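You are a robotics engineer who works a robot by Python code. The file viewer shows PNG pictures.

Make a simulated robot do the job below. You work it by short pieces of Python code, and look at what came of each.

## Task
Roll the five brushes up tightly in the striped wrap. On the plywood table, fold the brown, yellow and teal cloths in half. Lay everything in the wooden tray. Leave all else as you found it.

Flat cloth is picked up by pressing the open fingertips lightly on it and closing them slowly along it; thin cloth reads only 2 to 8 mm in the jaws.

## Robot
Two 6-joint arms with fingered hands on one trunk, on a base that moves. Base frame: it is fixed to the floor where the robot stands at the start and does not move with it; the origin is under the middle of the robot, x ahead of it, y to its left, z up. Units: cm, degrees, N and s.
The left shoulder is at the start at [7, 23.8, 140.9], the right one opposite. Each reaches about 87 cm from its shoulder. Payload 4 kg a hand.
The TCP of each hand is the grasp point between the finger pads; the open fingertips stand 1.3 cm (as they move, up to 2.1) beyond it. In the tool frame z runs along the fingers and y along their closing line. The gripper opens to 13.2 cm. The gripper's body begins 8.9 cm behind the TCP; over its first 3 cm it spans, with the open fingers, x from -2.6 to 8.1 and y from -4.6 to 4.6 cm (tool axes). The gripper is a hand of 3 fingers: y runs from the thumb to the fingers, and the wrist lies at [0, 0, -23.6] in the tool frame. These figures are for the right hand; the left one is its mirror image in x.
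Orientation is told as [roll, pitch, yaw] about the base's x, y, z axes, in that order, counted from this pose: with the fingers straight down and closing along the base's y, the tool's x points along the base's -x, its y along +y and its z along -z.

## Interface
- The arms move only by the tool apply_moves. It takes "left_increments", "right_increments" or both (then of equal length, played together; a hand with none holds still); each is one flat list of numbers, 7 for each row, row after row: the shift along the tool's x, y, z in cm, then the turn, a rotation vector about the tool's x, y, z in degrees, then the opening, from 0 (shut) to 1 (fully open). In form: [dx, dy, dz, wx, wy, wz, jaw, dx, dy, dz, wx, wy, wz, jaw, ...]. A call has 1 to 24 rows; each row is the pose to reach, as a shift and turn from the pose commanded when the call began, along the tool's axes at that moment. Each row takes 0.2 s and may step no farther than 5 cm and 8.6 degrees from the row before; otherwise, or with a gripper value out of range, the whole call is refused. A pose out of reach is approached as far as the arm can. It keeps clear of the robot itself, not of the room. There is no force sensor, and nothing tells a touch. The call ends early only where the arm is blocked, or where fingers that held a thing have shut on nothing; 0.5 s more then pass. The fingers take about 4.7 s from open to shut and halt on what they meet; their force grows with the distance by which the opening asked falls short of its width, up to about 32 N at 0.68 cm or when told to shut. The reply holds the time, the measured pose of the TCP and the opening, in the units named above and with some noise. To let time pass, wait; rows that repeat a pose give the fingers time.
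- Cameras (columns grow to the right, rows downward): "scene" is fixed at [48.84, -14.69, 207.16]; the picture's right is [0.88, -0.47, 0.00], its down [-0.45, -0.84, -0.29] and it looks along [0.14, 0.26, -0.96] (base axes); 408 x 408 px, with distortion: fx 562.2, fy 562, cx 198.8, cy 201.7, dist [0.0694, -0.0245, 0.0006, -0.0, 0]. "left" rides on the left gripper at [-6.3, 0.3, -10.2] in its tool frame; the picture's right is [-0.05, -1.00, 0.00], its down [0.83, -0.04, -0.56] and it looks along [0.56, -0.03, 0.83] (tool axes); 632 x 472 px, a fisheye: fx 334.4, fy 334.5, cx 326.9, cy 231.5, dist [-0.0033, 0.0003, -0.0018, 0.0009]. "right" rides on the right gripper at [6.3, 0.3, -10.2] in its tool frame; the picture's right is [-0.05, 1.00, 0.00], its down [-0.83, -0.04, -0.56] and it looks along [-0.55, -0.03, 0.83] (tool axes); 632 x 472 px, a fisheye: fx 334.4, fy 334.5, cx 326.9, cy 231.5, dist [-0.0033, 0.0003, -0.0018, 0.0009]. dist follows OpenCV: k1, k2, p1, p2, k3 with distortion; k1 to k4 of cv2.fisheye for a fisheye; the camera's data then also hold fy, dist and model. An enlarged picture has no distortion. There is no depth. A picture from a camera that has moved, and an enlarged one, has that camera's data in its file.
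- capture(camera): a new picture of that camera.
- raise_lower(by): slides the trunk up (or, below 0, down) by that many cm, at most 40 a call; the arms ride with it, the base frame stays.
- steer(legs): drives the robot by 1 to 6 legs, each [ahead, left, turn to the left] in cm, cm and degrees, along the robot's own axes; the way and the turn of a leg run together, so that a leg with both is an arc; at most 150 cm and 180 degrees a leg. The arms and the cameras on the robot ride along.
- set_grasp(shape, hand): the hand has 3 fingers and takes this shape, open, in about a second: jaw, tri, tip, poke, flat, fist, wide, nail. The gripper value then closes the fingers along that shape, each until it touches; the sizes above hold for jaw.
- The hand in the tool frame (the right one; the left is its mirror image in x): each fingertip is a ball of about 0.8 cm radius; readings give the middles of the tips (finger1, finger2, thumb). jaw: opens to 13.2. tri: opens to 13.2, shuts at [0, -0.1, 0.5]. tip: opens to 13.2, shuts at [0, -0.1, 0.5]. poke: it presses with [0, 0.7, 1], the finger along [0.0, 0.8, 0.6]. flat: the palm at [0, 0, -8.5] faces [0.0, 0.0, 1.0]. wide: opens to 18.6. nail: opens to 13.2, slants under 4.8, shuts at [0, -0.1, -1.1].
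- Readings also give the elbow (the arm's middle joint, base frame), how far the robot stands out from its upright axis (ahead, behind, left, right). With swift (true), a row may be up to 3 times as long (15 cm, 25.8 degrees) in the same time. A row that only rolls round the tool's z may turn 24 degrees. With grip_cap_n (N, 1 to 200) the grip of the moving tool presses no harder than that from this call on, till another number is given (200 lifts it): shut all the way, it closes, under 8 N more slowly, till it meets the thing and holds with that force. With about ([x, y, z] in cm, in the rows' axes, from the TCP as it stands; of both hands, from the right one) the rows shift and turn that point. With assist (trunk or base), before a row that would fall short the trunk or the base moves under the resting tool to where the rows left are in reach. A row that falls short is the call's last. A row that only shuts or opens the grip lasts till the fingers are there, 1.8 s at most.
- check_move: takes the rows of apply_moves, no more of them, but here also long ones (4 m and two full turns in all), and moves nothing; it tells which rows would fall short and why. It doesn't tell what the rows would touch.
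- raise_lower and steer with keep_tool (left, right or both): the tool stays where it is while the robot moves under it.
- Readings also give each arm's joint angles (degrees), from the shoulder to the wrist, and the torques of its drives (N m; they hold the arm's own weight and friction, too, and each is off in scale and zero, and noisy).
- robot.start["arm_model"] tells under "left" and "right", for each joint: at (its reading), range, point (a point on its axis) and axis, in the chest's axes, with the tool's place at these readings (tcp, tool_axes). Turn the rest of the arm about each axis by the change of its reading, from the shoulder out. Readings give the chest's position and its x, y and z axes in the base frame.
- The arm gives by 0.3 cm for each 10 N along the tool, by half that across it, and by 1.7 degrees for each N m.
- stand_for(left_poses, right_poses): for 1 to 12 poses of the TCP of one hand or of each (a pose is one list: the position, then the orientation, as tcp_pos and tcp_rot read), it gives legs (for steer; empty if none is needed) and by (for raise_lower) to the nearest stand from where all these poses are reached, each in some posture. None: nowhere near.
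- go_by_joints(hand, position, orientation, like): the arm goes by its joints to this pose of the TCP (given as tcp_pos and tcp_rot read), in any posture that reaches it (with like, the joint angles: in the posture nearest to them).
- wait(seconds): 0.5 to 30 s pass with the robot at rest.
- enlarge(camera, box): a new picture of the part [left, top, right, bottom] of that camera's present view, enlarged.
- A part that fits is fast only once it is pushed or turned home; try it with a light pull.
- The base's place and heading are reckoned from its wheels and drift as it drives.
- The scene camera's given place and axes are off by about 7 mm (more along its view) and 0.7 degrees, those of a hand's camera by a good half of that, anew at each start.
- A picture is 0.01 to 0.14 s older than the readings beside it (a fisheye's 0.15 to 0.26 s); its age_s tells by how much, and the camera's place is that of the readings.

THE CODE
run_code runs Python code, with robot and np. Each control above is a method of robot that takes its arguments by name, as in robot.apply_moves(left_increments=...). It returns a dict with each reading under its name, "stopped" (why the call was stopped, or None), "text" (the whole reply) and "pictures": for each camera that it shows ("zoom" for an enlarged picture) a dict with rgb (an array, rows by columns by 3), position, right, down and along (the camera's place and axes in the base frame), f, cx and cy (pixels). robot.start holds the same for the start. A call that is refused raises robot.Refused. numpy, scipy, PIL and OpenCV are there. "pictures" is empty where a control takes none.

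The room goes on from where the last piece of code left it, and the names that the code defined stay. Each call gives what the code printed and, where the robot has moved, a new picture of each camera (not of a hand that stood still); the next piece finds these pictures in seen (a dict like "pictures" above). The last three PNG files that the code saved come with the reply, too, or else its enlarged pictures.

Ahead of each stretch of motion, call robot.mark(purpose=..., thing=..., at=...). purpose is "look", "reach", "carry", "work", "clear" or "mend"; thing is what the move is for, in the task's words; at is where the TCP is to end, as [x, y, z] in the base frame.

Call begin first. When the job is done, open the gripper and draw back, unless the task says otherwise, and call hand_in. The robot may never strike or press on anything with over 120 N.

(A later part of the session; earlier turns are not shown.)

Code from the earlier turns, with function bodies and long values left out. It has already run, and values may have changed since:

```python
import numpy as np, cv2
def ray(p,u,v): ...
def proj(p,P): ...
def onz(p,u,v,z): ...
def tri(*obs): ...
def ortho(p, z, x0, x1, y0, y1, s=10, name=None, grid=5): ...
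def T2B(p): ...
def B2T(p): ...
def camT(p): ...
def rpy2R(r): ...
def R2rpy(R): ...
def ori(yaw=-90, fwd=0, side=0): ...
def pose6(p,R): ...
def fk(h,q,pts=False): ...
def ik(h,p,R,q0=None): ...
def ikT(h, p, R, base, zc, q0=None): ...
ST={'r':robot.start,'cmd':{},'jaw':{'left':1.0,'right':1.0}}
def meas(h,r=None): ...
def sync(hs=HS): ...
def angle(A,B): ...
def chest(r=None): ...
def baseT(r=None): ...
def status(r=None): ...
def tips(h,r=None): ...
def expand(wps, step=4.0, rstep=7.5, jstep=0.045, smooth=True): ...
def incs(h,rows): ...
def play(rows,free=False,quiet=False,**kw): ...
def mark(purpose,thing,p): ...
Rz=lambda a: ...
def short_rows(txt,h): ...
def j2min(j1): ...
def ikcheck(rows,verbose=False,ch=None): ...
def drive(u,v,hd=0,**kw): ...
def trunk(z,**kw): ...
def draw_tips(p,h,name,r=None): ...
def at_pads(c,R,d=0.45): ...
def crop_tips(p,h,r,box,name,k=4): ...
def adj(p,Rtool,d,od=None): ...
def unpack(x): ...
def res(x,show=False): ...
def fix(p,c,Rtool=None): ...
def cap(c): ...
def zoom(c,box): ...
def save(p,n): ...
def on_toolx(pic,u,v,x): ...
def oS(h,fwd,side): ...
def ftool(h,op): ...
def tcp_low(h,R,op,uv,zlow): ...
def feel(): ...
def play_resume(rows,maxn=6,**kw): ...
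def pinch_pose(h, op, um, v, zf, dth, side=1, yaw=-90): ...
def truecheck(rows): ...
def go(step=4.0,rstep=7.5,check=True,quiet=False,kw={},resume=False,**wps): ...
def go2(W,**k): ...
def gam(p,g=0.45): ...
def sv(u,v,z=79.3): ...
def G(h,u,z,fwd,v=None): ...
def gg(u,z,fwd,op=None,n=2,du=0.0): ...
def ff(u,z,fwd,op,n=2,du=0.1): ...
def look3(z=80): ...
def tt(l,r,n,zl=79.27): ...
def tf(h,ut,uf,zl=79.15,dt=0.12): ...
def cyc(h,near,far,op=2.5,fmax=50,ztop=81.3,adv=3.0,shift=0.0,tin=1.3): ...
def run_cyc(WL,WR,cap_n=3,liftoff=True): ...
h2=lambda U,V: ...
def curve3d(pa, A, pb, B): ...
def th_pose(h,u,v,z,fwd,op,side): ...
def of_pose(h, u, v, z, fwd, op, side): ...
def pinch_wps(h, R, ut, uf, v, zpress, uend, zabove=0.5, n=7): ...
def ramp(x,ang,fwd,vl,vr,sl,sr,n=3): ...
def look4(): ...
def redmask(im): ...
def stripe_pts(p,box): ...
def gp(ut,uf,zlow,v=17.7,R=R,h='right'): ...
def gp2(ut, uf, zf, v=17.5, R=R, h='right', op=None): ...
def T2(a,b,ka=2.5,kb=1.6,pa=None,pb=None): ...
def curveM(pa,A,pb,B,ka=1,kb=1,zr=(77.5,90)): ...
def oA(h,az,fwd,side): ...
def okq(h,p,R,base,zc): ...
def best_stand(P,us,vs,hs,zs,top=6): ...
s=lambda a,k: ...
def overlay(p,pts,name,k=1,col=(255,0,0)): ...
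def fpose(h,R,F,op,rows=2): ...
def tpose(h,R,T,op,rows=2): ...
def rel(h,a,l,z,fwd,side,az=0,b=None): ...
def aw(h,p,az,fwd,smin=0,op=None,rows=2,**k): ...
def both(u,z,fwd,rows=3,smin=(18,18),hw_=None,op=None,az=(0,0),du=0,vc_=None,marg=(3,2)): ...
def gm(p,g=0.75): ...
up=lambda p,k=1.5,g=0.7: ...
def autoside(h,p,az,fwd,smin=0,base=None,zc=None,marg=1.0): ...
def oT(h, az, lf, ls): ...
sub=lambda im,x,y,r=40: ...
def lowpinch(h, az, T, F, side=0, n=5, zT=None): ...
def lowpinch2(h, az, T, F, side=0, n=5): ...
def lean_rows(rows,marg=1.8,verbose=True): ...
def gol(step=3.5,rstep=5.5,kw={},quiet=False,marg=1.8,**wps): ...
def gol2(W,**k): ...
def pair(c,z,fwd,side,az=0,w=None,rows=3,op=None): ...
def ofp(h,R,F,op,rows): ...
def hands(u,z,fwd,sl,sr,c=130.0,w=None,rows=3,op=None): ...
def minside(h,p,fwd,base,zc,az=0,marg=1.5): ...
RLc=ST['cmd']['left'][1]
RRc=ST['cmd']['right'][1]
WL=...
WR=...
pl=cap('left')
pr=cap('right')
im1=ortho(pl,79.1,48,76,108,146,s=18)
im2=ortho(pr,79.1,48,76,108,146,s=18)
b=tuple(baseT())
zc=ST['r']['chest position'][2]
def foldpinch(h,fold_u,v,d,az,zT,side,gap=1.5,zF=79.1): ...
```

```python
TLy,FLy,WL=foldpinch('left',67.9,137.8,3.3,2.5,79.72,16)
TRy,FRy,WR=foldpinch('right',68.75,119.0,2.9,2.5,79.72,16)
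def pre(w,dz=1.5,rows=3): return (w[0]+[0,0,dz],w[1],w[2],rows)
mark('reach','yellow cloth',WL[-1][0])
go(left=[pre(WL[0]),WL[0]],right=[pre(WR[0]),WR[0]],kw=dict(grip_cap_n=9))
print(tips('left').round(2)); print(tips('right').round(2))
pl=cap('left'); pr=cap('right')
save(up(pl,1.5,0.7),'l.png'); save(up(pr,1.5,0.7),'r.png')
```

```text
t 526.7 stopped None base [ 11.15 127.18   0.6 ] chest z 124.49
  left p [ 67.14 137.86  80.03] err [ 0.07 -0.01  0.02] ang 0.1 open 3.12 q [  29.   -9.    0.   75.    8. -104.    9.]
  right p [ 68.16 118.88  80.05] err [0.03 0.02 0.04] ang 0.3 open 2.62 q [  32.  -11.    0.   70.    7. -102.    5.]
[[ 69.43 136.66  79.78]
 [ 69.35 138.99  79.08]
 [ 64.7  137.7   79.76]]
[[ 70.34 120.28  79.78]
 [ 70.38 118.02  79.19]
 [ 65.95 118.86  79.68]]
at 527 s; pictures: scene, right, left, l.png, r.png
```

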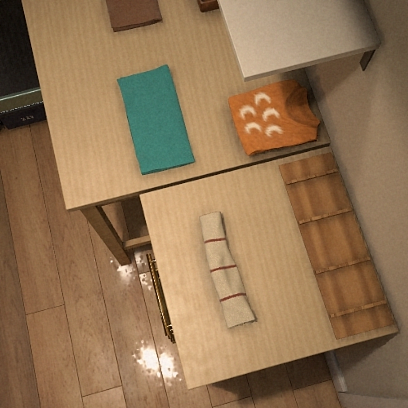

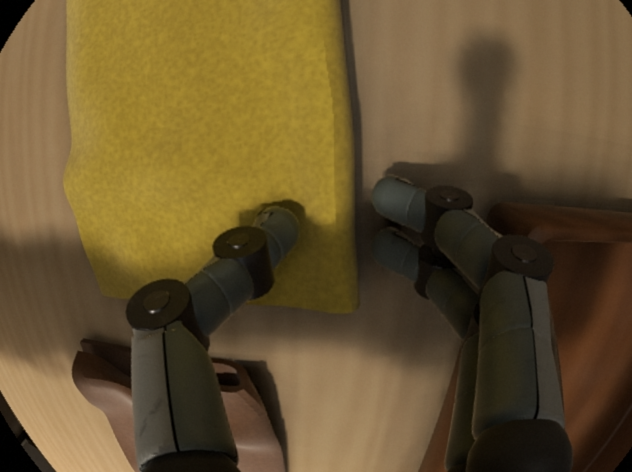

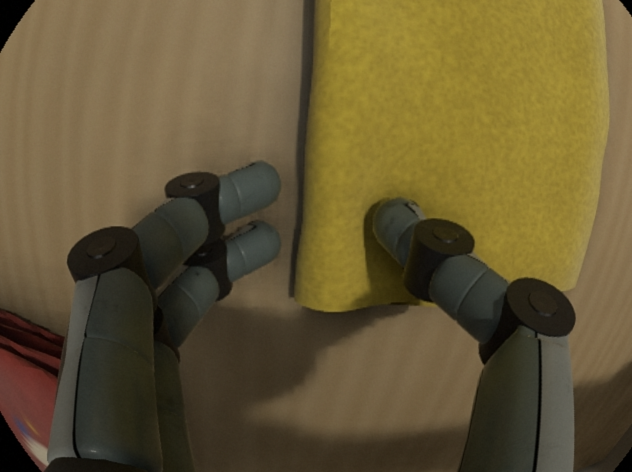

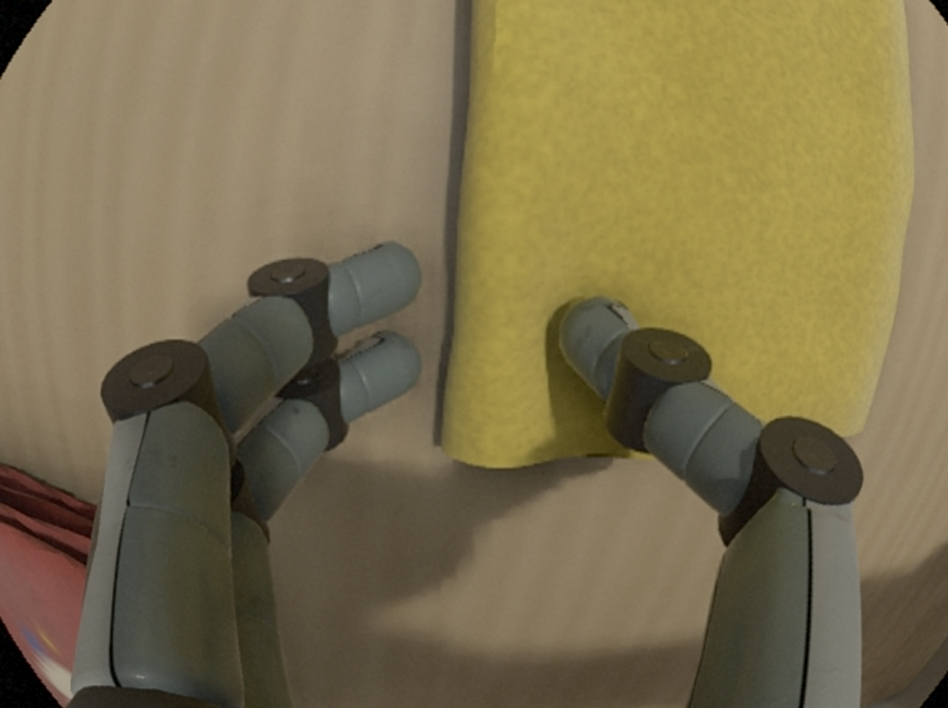

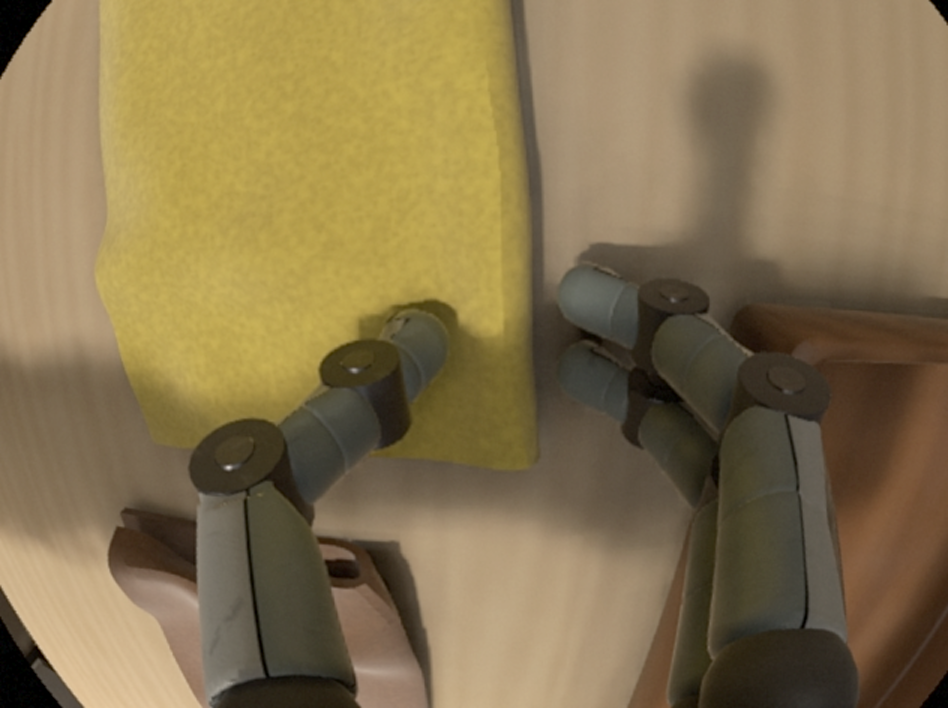

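```python
go(left=[(w[0],w[1],w[2],2) for w in WL[1:]],right=[(w[0],w[1],w[2],2) for w in WR[1:]],kw=dict(grip_cap_n=9))
print(tips('left').round(2)); print(tips('right').round(2))
pl=cap('left'); pr=cap('right')
save(up(pl,1.5,0.7),'l.png'); save(up(pr,1.5,0.7),'r.png')
```

```text
t 529.3 stopped None base [ 11.15 127.18   0.6 ] chest z 124.48
  left p [ 65.64 137.83  80.02] err [ 0.01  0.02 -0.02] ang 0.1 open 0.84 q [  27.  -10.    0.   78.    8. -106.    9.]
  right p [ 66.92 118.8   80.  ] err [ 0.04 -0.01 -0.03] ang 0.3 open 0.82 q [  30.  -11.    0.   72.    7. -105.    6.]
[[ 66.46 136.57  79.88]
 [ 66.51 138.93  79.23]
 [ 64.73 137.72  79.85]]
[[ 67.71 120.07  79.93]
 [ 67.87 117.81  79.22]
 [ 66.11 118.85  79.85]]
at 529 s; pictures: scene, right, left, l.png, r.png
```

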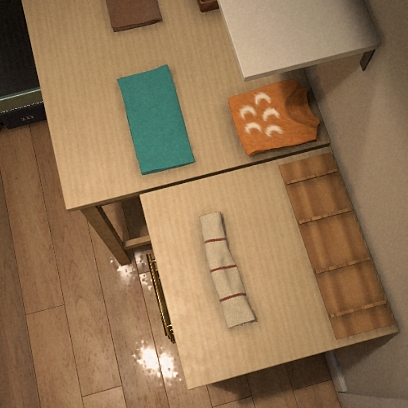

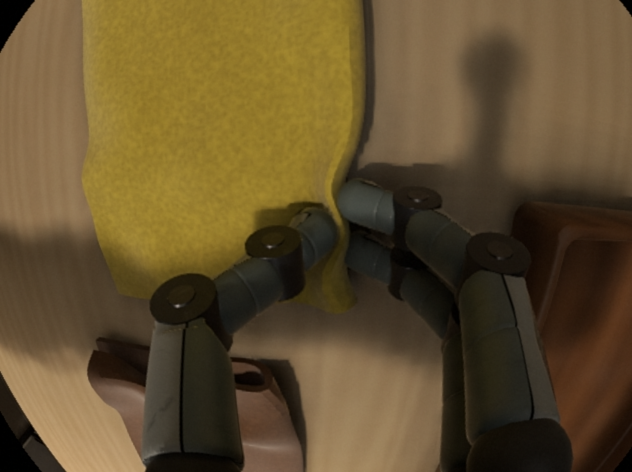

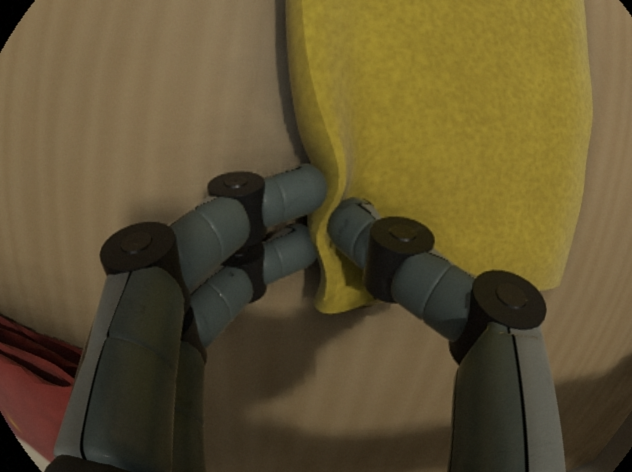

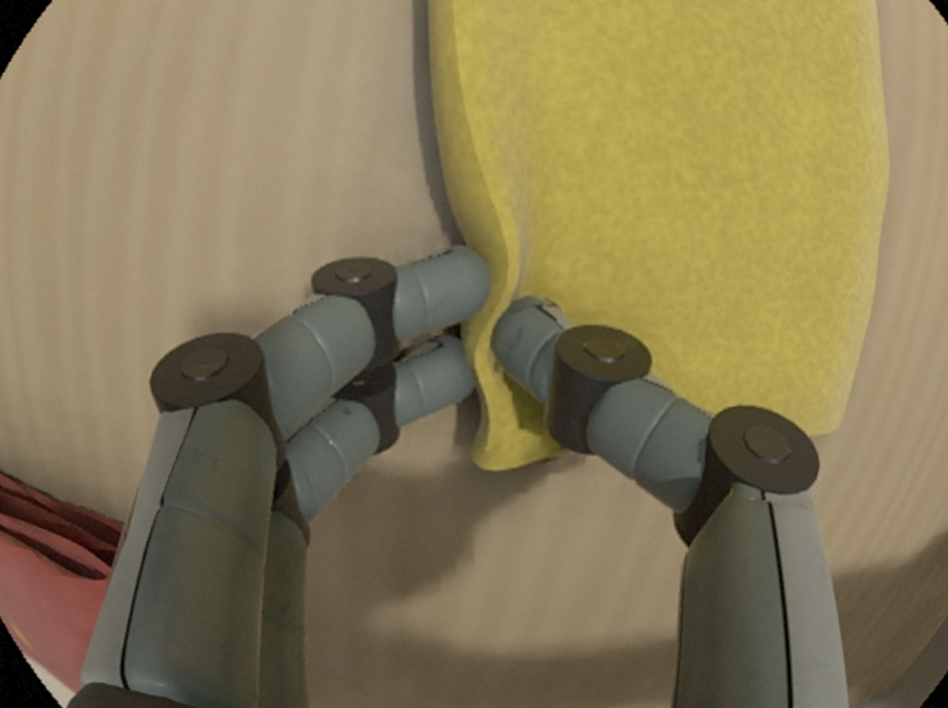

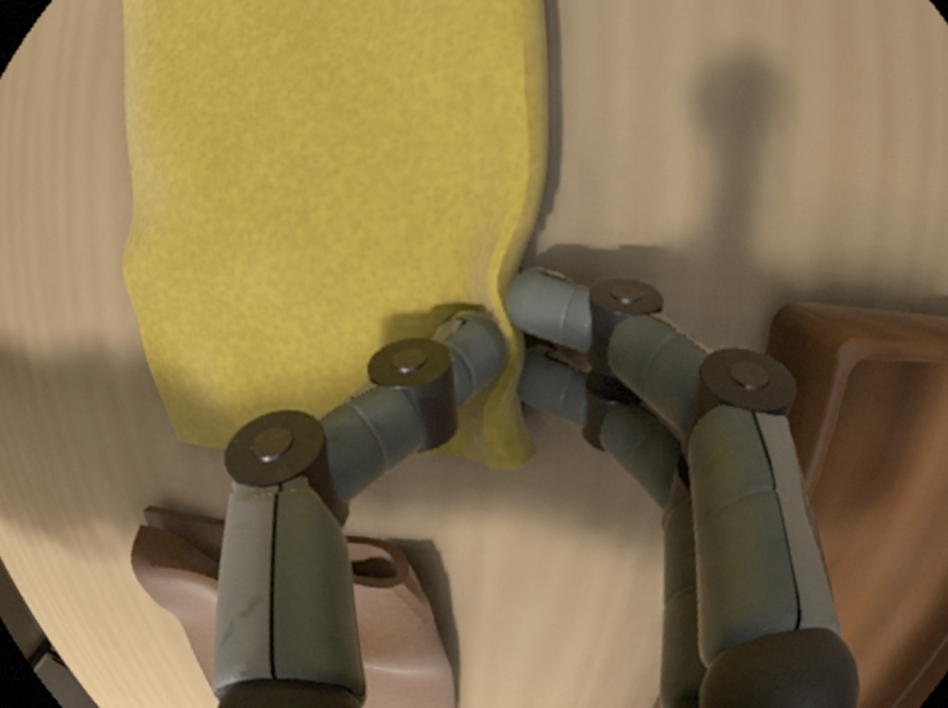

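```python
hw=9.5
def hands2(u,z,fwd,sl,sr,c,az=0,w=None,rows=3,op=None):
    w=hw if w is None else w; d=np.array([-np.sin(np.radians(az)),np.cos(np.radians(az)),0]); p=np.array([u,c,z])
    return ((p+w*d,oA('left',az,fwd,sl),op,rows),(p-w*d,oA('right',az,fwd,sr),op,rows))
W=[hands2(65.8,82.5,4,18,18,128.3,3.5,rows=4),hands2(64.8,87,13,20,21,128.0,2.5,rows=3),hands2(65,92,21,21,23,127.8,1.5,rows=3),hands2(67,96,28,22,24,127.7,0.6,rows=3)]
mark('carry','yellow cloth',(91,111.5,81))
gol2(W)
pl=cap('left'); pr=cap('right')
save(up(pl,1.5,0.7),'l.png'); save(up(pr,1.5,0.7),'r.png')
```

```text
left extra lean [2. 3. 4. 5. 6. 6. 7. 7. 8. 8. 8. 8. 8.]
right extra lean [1. 2. 3. 4. 5. 5. 5. 5. 5. 5. 5. 5. 5.]
t 532.3 stopped None base [ 11.15 127.18   0.6 ] chest z 124.48
  left p [ 67.01 137.21  95.99] err [ 0.11  0.01 -0.01] ang 0.3 open 0.79 q [  18.   -7.    0.  114.   22. -102.    8.]
  right p [ 67.14 118.21  95.93] err [ 0.04  0.01 -0.07] ang 0.3 open 0.77 q [  19.   -8.    0.  113.   21. -103.    6.]
at 532 s; pictures: scene, right, left, l.png, r.png
```

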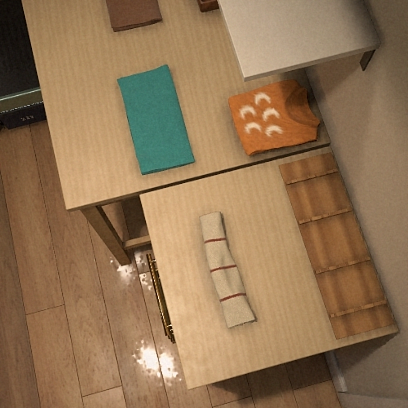

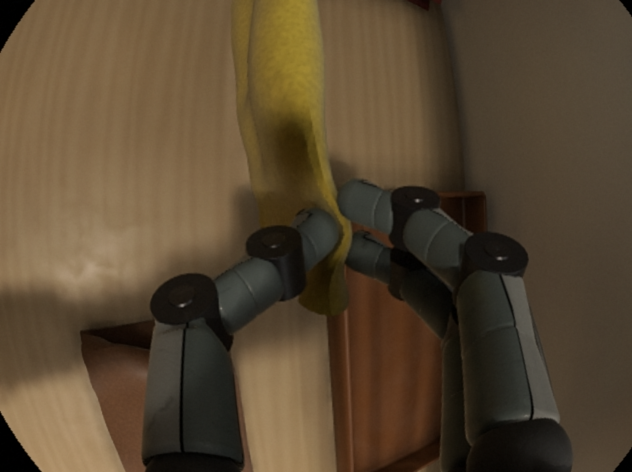

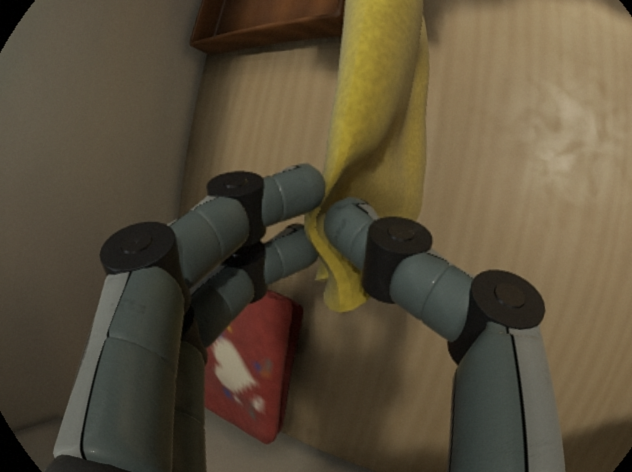

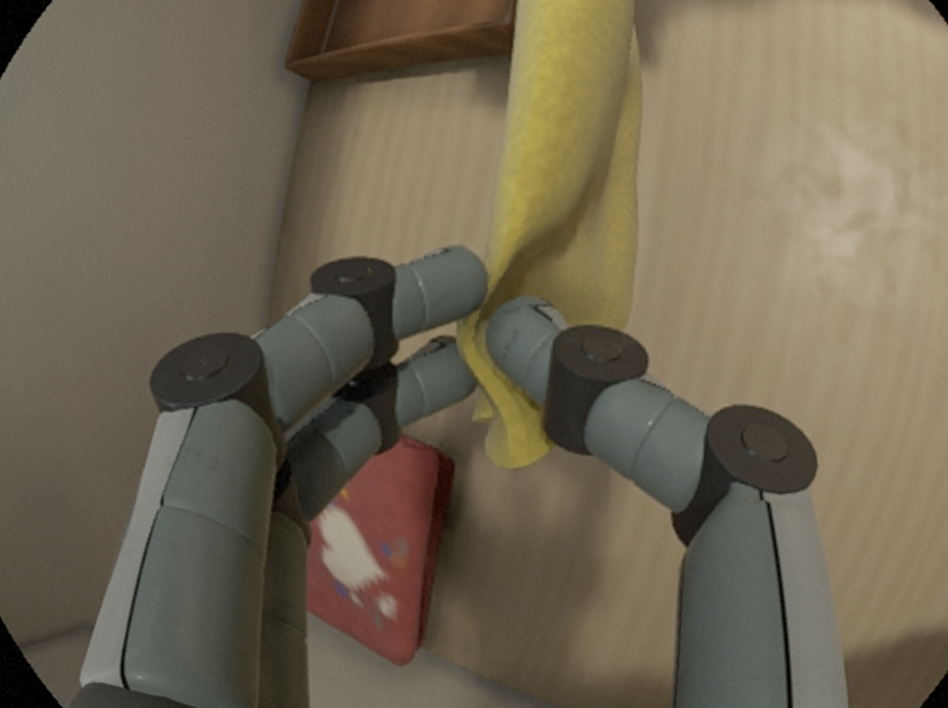

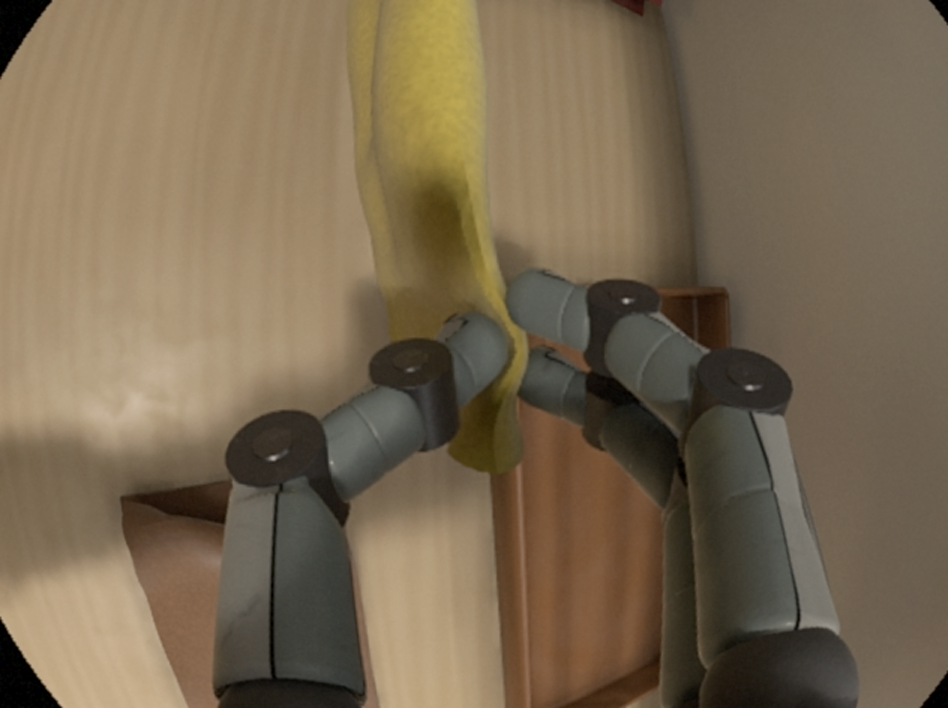

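```python
pl0,pr0=pl,pr
drive(12.5,102,0)
pl=cap('left'); pr=cap('right')
save(up(pl,1.5,0.7),'l.png'); save(up(pr,1.5,0.7),'r.png')
im1=ortho(pl,82,68,99,80,124,s=15); im2=ortho(pr,82,68,99,80,124,s=15)
save(gm(np.hstack([im1,im2]),0.6),'o.png')
```

```text
t 537.0 stopped None base [ 12.83 101.39  -0.4 ] chest z 124.48
  left p [ 68.36 110.74  95.99] err [0. 0. 0.] ang 0.0 open 0.79 q [  18.   -7.    0.  114.   22. -101.    8.]
  right p [68.24 91.74 95.93] err [0. 0. 0.] ang 0.0 open 0.77 q [  19.   -8.    0.  113.   21. -103.    6.]
at 537 s; pictures: scene, right, left, l.png, r.png, o.png
```

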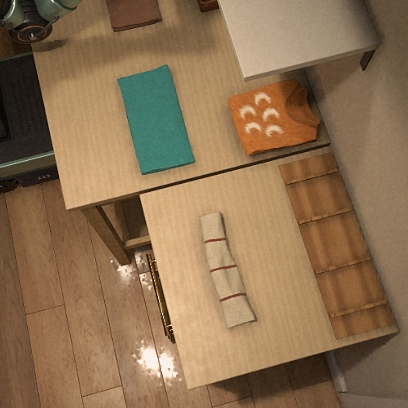

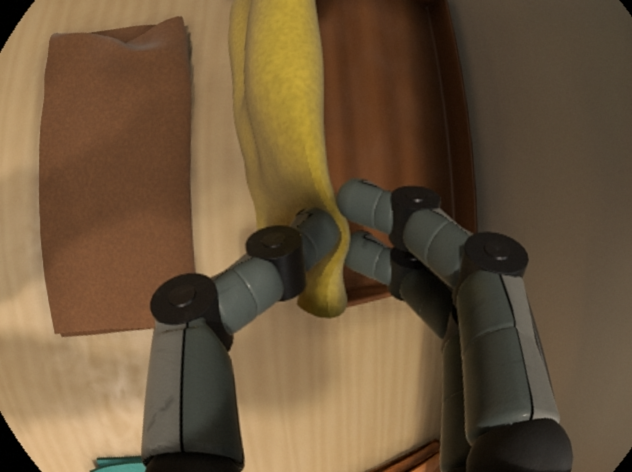

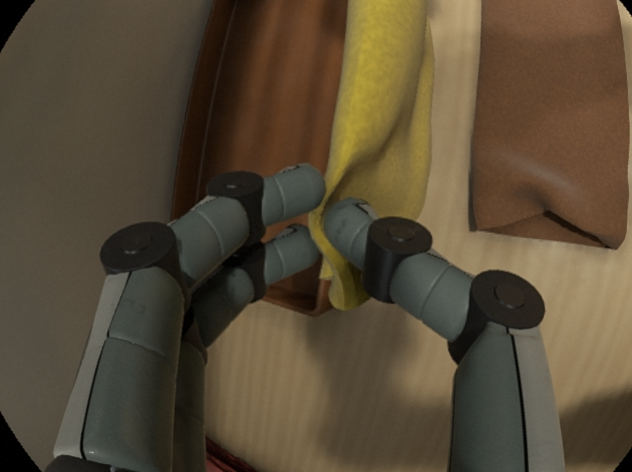

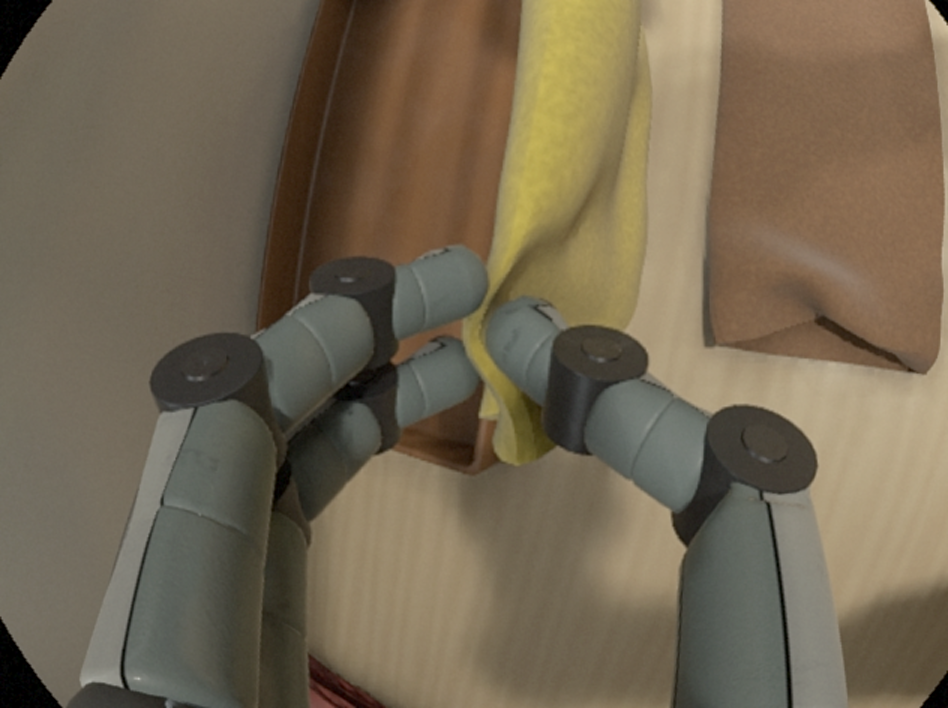

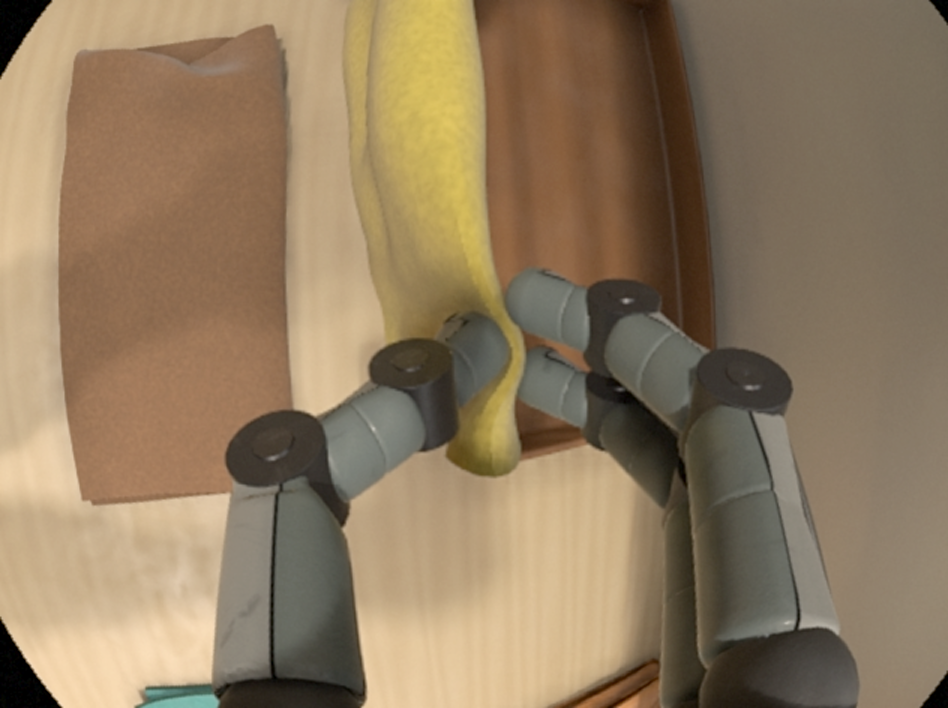

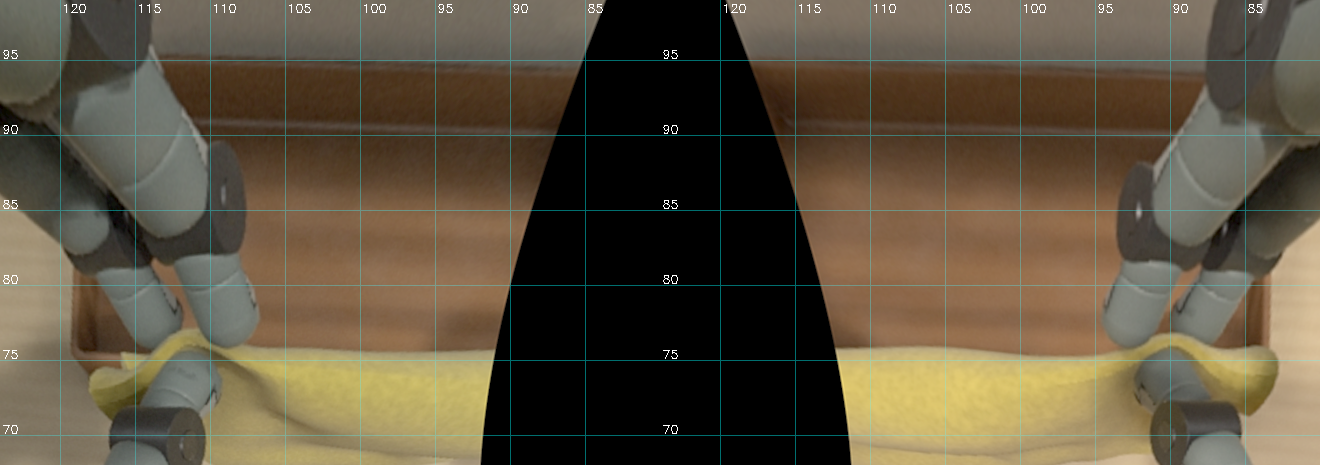

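```python
p,R=meas('right')
for nm,px,x in (('f1',(623,298),2.1),('f2',(743,375),2.2),('t1',(408,362),0.95),('t2',(272,443),1.05)):
    a=s(px,1.5); o,d=ray(pr,a[0],a[1]); ot=R.T@(o-p); dt=R.T@d; t=(x-ot[0])/dt[0]; print(nm,(ot+t*dt).round(2))
# far floor line & rim
for cam,px in ((pr,(672,200)),(pr,(708,200)),(pl,(310,200)),(pl,(272,200))):
    a=s(px,1.5); print(px,[onz(cam,a[0],a[1],z).round(1) for z in (78.6,79.0,81.5,82,82.5)])
# near-left rim corner, triangulated with the earlier view
print(T2((475,473),(475,473),1.5,1.5,pl,pl) if False else '')
z1=zoom('left',(240,260,360,350)); save(up(z1,1.2,0.6),'z1.png')
b=tuple(baseT()); zc=ST['r']['chest position'][2]
for (u,z,f) in ((76,96,38),(78.5,93,40),(81.5,89.3,39),(85,86,38),(88.5,83.3,36),(91.2,81.7,35)):
    print(u,z,f,minside('left',(u,110.75,z),f,b,zc),minside('right',(u,91.75,z),f,b,zc))
```

```text
f1 [ 2.1   2.54 -1.64]
f2 [ 2.2   3.94 -4.54]
t1 [ 0.95 -1.97 -1.9 ]
t2 [ 1.05 -4.19 -4.42]
(672, 200) [array([ 94.3, 100. ,  78.6]), array([93.8, 99.9, 79. ]), array([91.1, 99.3, 81.5]), array([90.5, 99.1, 82. ]), array([89.9, 99. , 82.5])]
(708, 200) [array([ 99.3, 100.3,  78.6]), array([ 98.8, 100.2,  79. ]), array([95.5, 99.6, 81.5]), array([94.9, 99.4, 82. ]), array([94.2, 99.3, 82.5])]
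(310, 200) [array([ 94.5, 102.7,  78.6]), array([ 94. , 102.8,  79. ]), array([ 91.1, 103.5,  81.5]), array([ 90.6, 103.7,  82. ]), array([ 90. , 103.8,  82.5])]
(272, 200) [array([ 99.6, 102.4,  78.6]), array([ 99.1, 102.5,  79. ]), array([ 95.8, 103.2,  81.5]), array([ 95.1, 103.4,  82. ]), array([ 94.4, 103.5,  82.5])]

76 96 38 (24, 1.7, [24.0, -9.0, 0.0, 102.0, 15.0, -89.0, -2.0], [35.0, 120.0, 97.0]) (25, 1.7, [24.0, -9.0, 0.0, 101.0, 16.0, -89.0, -3.0], [35.0, 82.0, 97.0])
78.5 93 40 (23, 2.2, [24.0, -9.0, 0.0, 95.0, 15.0, -80.0, -5.0], [36.0, 120.0, 97.0]) (24, 2.2, [24.0, -9.0, 0.0, 94.0, 16.0, -80.0, -6.0], [36.0, 82.0, 97.0])
81.5 89.3 39 (18, 1.8, [27.0, -10.0, 0.0, 85.0, 8.0, -73.0, -4.0], [37.0, 119.0, 98.0]) (19, 1.8, [27.0, -10.0, 0.0, 84.0, 10.0, -73.0, -5.0], [37.0, 83.0, 98.0])
85 86 38 (11, 1.9, [33.0, -12.0, 0.0, 70.0, -1.0, -65.0, -0.0], [39.0, 118.0, 100.0]) (12, 1.9, [33.0, -12.0, 0.0, 69.0, 0.0, -65.0, -1.0], [39.0, 84.0, 100.0])
88.5 83.3 36 (0, 2.2, [44.0, -14.0, 0.0, 47.0, -18.0, -57.0, 12.0], [44.0, 117.0, 104.0]) (0, 1.8, [44.0, -15.0, 0.0, 46.0, -18.0, -56.0, 12.0], [44.0, 86.0, 105.0])
91.2 81.7 35 (0, 3.6, [62.0, -13.0, 0.0, 12.0, -18.0, -41.0, 20.0], [49.0, 118.0, 112.0]) (3, 2.8, [62.0, -12.0, 0.0, 11.0, -12.0, -39.0, 15.0], [49.0, 84.0, 113.0])
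at 538 s; pictures: z1.png
```

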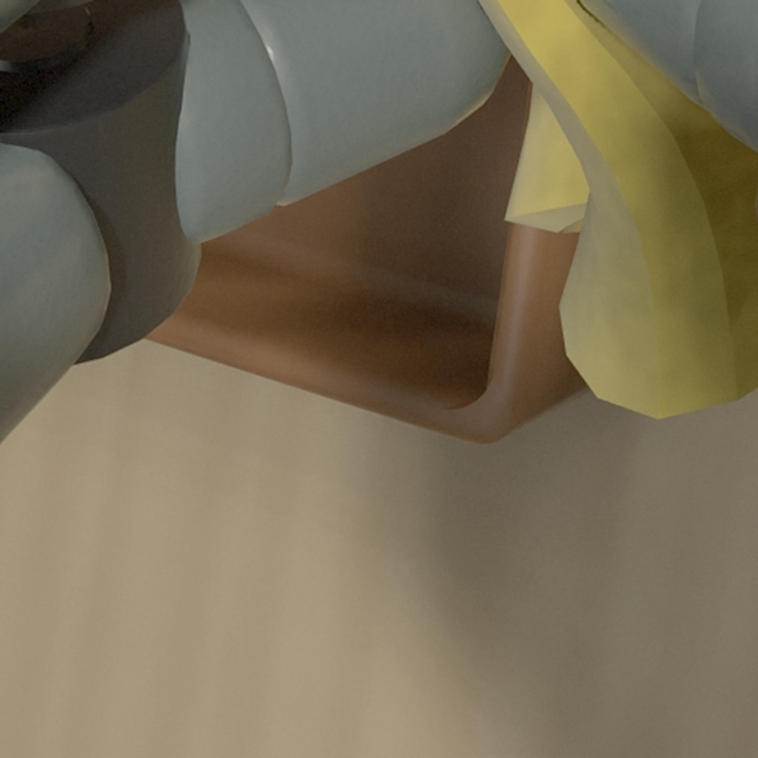

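```python
c=101.25
W=[hands2(75.5,96,38,25,26,c,rows=3),hands2(80.5,93.8,44,23,24,c,rows=3),hands2(85,91.7,48,19,20,c,rows=3)]
for w in W: print((w[0][0]-23.6*w[0][1][:,2]).round(1))
gol2(W)
pl=cap('left'); pr=cap('right')
save(up(pl,1.5,0.7),'l.png'); save(up(pr,1.5,0.7),'r.png')
```

```text
[ 62.3 120.7 112.9]
[ 65.4 120.  109.4]
[ 68.4 118.4 106.6]
left extra lean [0. 1. 1. 1. 0. 0. 0. 0. 0.]
right extra lean [1. 1. 0. 0. 0. 0. 0. 0. 0.]
t 540.3 stopped None base [ 12.83 101.38  -0.4 ] chest z 124.48
  left p [ 84.99 110.83  91.72] err [-0.01  0.08  0.02] ang 0.2 open 0.77 q [ 29.  -9.   0.  82.  11. -64.  -8.]
  right p [84.94 91.8  91.78] err [-0.06  0.05  0.08] ang 0.3 open 0.74 q [ 30.  -9.   0.  81.  13. -64.  -9.]
at 540 s; pictures: scene, right, left, l.png, r.png
```

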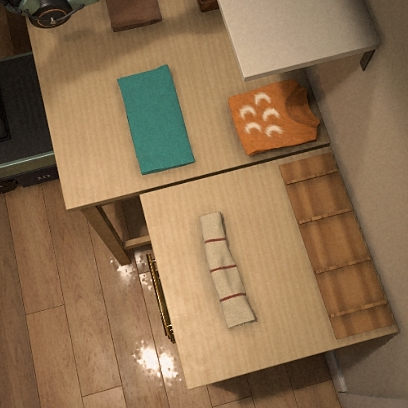

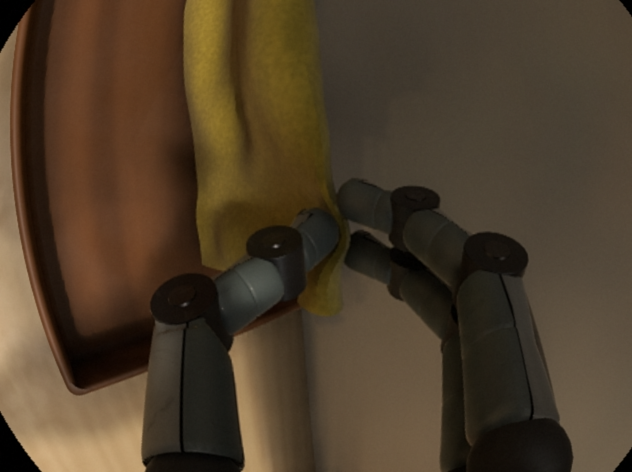

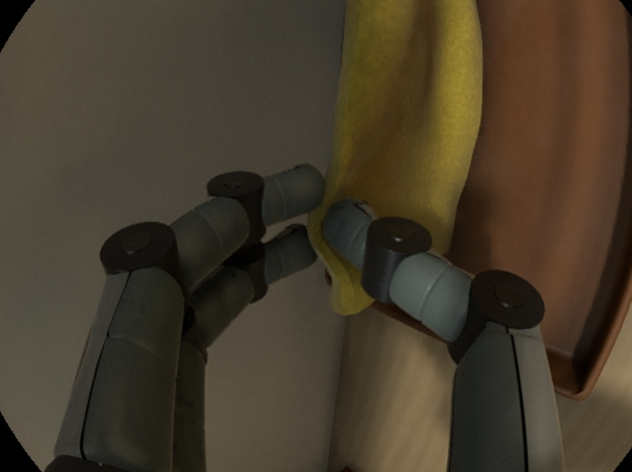

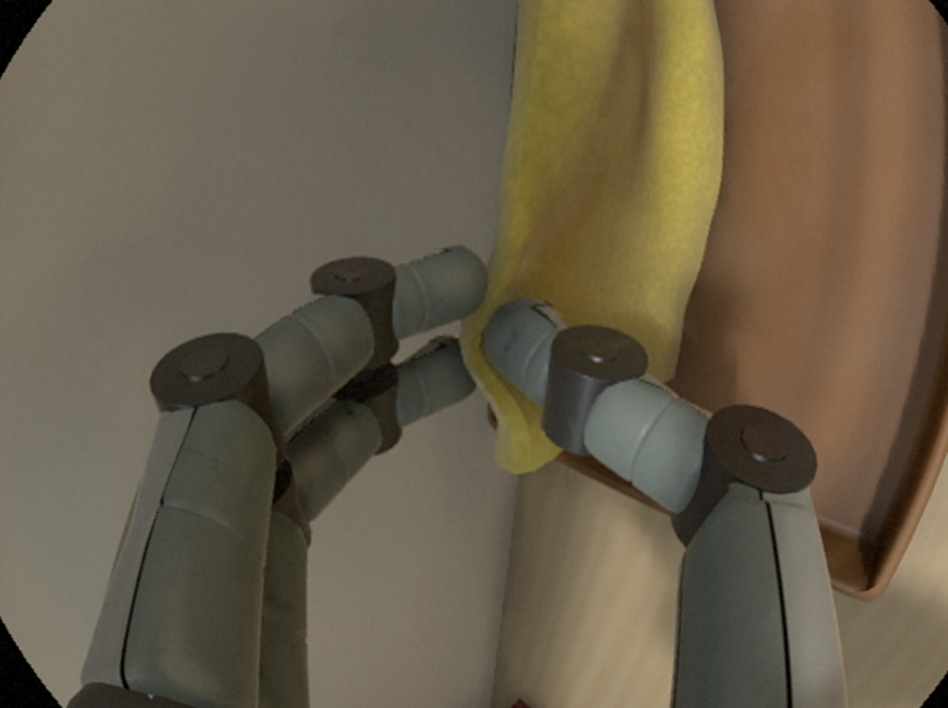

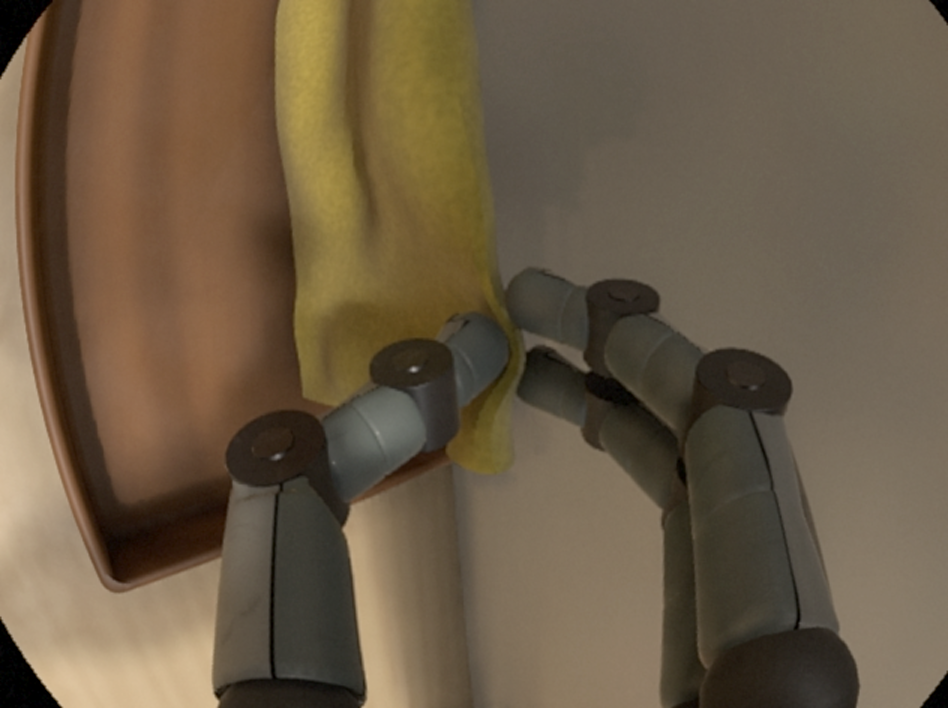

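```python
for nm,cam,px in (('Rcorner',pr,(304,397)),('Rmid',pr,(276,60)),('R2',pr,(295,250)),('Lmid',pl,(723,130)),('L2',pl,(678,370)),('rimR',pr,(115,590)),('rimL',pl,(872,600)),('rimRn',pr,(18,180)),('innerRn',pr,(67,200))):
    a=s(px,1.5); print(nm,[onz(cam,a[0],a[1],z).round(1) for z in (78.8,80,81,82)])
print(pl['position'],pr['position'])
im1=ortho(pl,80,72,97,80,124,s=15); im2=ortho(pr,80,72,97,80,124,s=15)
save(gm(np.hstack([im1,im2]),0.6),'o.png')
```

```text
Rcorner [array([85.2, 87.7, 78.8]), array([84.7, 88.1, 80. ]), array([84.3, 88.4, 81. ]), array([83.8, 88.7, 82. ])]
Rmid [array([ 85.2, 103.5,  78.8]), array([ 84.6, 103. ,  80. ]), array([ 84.2, 102.6,  81. ]), array([ 83.8, 102.2,  82. ])]
R2 [array([85.7, 94.5, 78.8]), array([85.2, 94.5, 80. ]), array([84.7, 94.5, 81. ]), array([84.3, 94.5, 82. ])]
Lmid [array([ 85.3, 103.6,  78.8]), array([ 84.8, 103.9,  80. ]), array([ 84.4, 104.1,  81. ]), array([ 84. , 104.4,  82. ])]
L2 [array([ 86.4, 114.2,  78.8]), array([ 85.9, 113.9,  80. ]), array([ 85.4, 113.6,  81. ]), array([ 85. , 113.3,  82. ])]
rimR [array([73.6, 81.7, 78.8]), array([73.8, 82.4, 80. ]), array([73.9, 83.1, 81. ]), array([74. , 83.7, 82. ])]
rimL [array([ 74.6, 121.5,  78.8]), array([ 74.7, 120.8,  80. ]), array([ 74.9, 120.1,  81. ]), array([ 75. , 119.5,  82. ])]
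rimRn [array([73.7, 98.8, 78.8]), array([73.8, 98.6, 80. ]), array([73.9, 98.4, 81. ]), array([74. , 98.2, 82. ])]
innerRn [array([75.7, 97.8, 78.8]), array([75.8, 97.6, 80. ]), array([75.8, 97.4, 81. ]), array([75.8, 97.3, 82. ])]
[ 77.26 108.36  99.01] [75.95 94.64 99.98]
at 540 s; pictures: o.png
```

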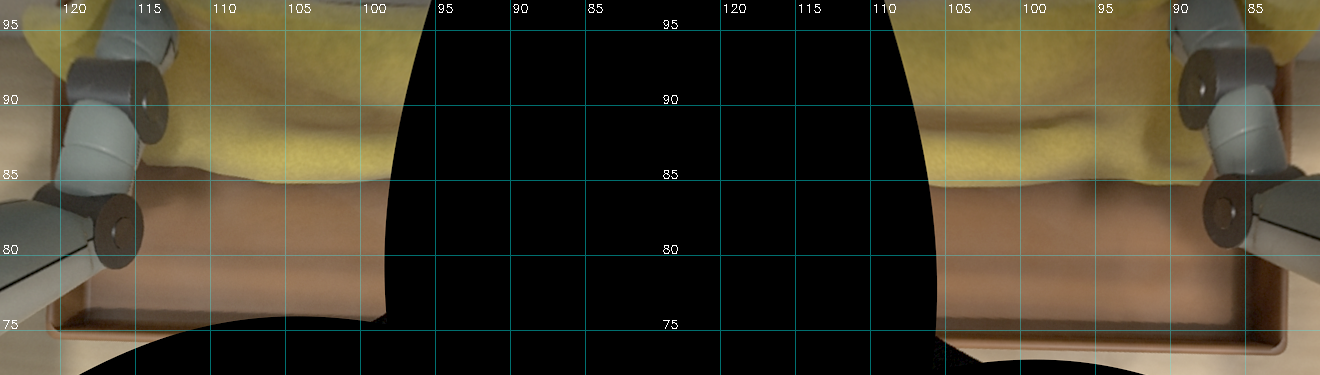

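```python
c=101.4
W=[hands2(80.2,92.5,43,23,24,c,-1.5,rows=4),hands2(81.8,90.2,43,21,22,c,-1.5,rows=3),hands2(85,87.2,42,15,16,c,-1.5,rows=3),hands2(88.4,84.2,42,10,11,c,-1.5,rows=3),hands2(91.0,81.8,42,8,9,c,-1.5,rows=3)]
for h,w in zip(('left','right'),W[-1]): print(okq(h,w[0],w[1],tuple(baseT()),124.5))
gol2(W)
pl=cap('left'); pr=cap('right')
save(up(pl,1.5,0.6),'l.png'); save(up(pr,1.5,0.6),'r.png')
im1=ortho(pl,79.6,72,97,80,124,s=15); im2=ortho(pr,79.6,72,97,80,124,s=15)
save(gm(np.hstack([im1,im2]),0.6),'o.png')
```

```text
(np.float64(7.399262996404929), array([ 46., -10.,   0.,  38.,  -2., -42.,   1.]), array([ 45., 119., 105.]))
(np.float64(5.74395241377286), array([ 45., -11.,   0.,  39.,  -5., -43.,   5.]), array([ 44.,  84., 105.]))
right extra lean [0. 0. 0. 1. 1. 1. 1. 1. 1. 1. 0. 0. 0. 0. 0. 0.]
t 545.1 stopped None base [ 12.83 101.38  -0.4 ] chest z 124.48
  left p [ 91.29 110.94  81.8 ] err [0.04 0.05 0.  ] ang 0.3 open 0.77 q [ 46. -10.   0.  38.  -2. -43.   2.]
  right p [90.8  91.95 81.82] err [0.05 0.05 0.02] ang 0.3 open 0.74 q [ 46. -11.   0.  39.  -4. -43.   4.]
at 545 s; pictures: scene, right, left, l.png, r.png, o.png
```

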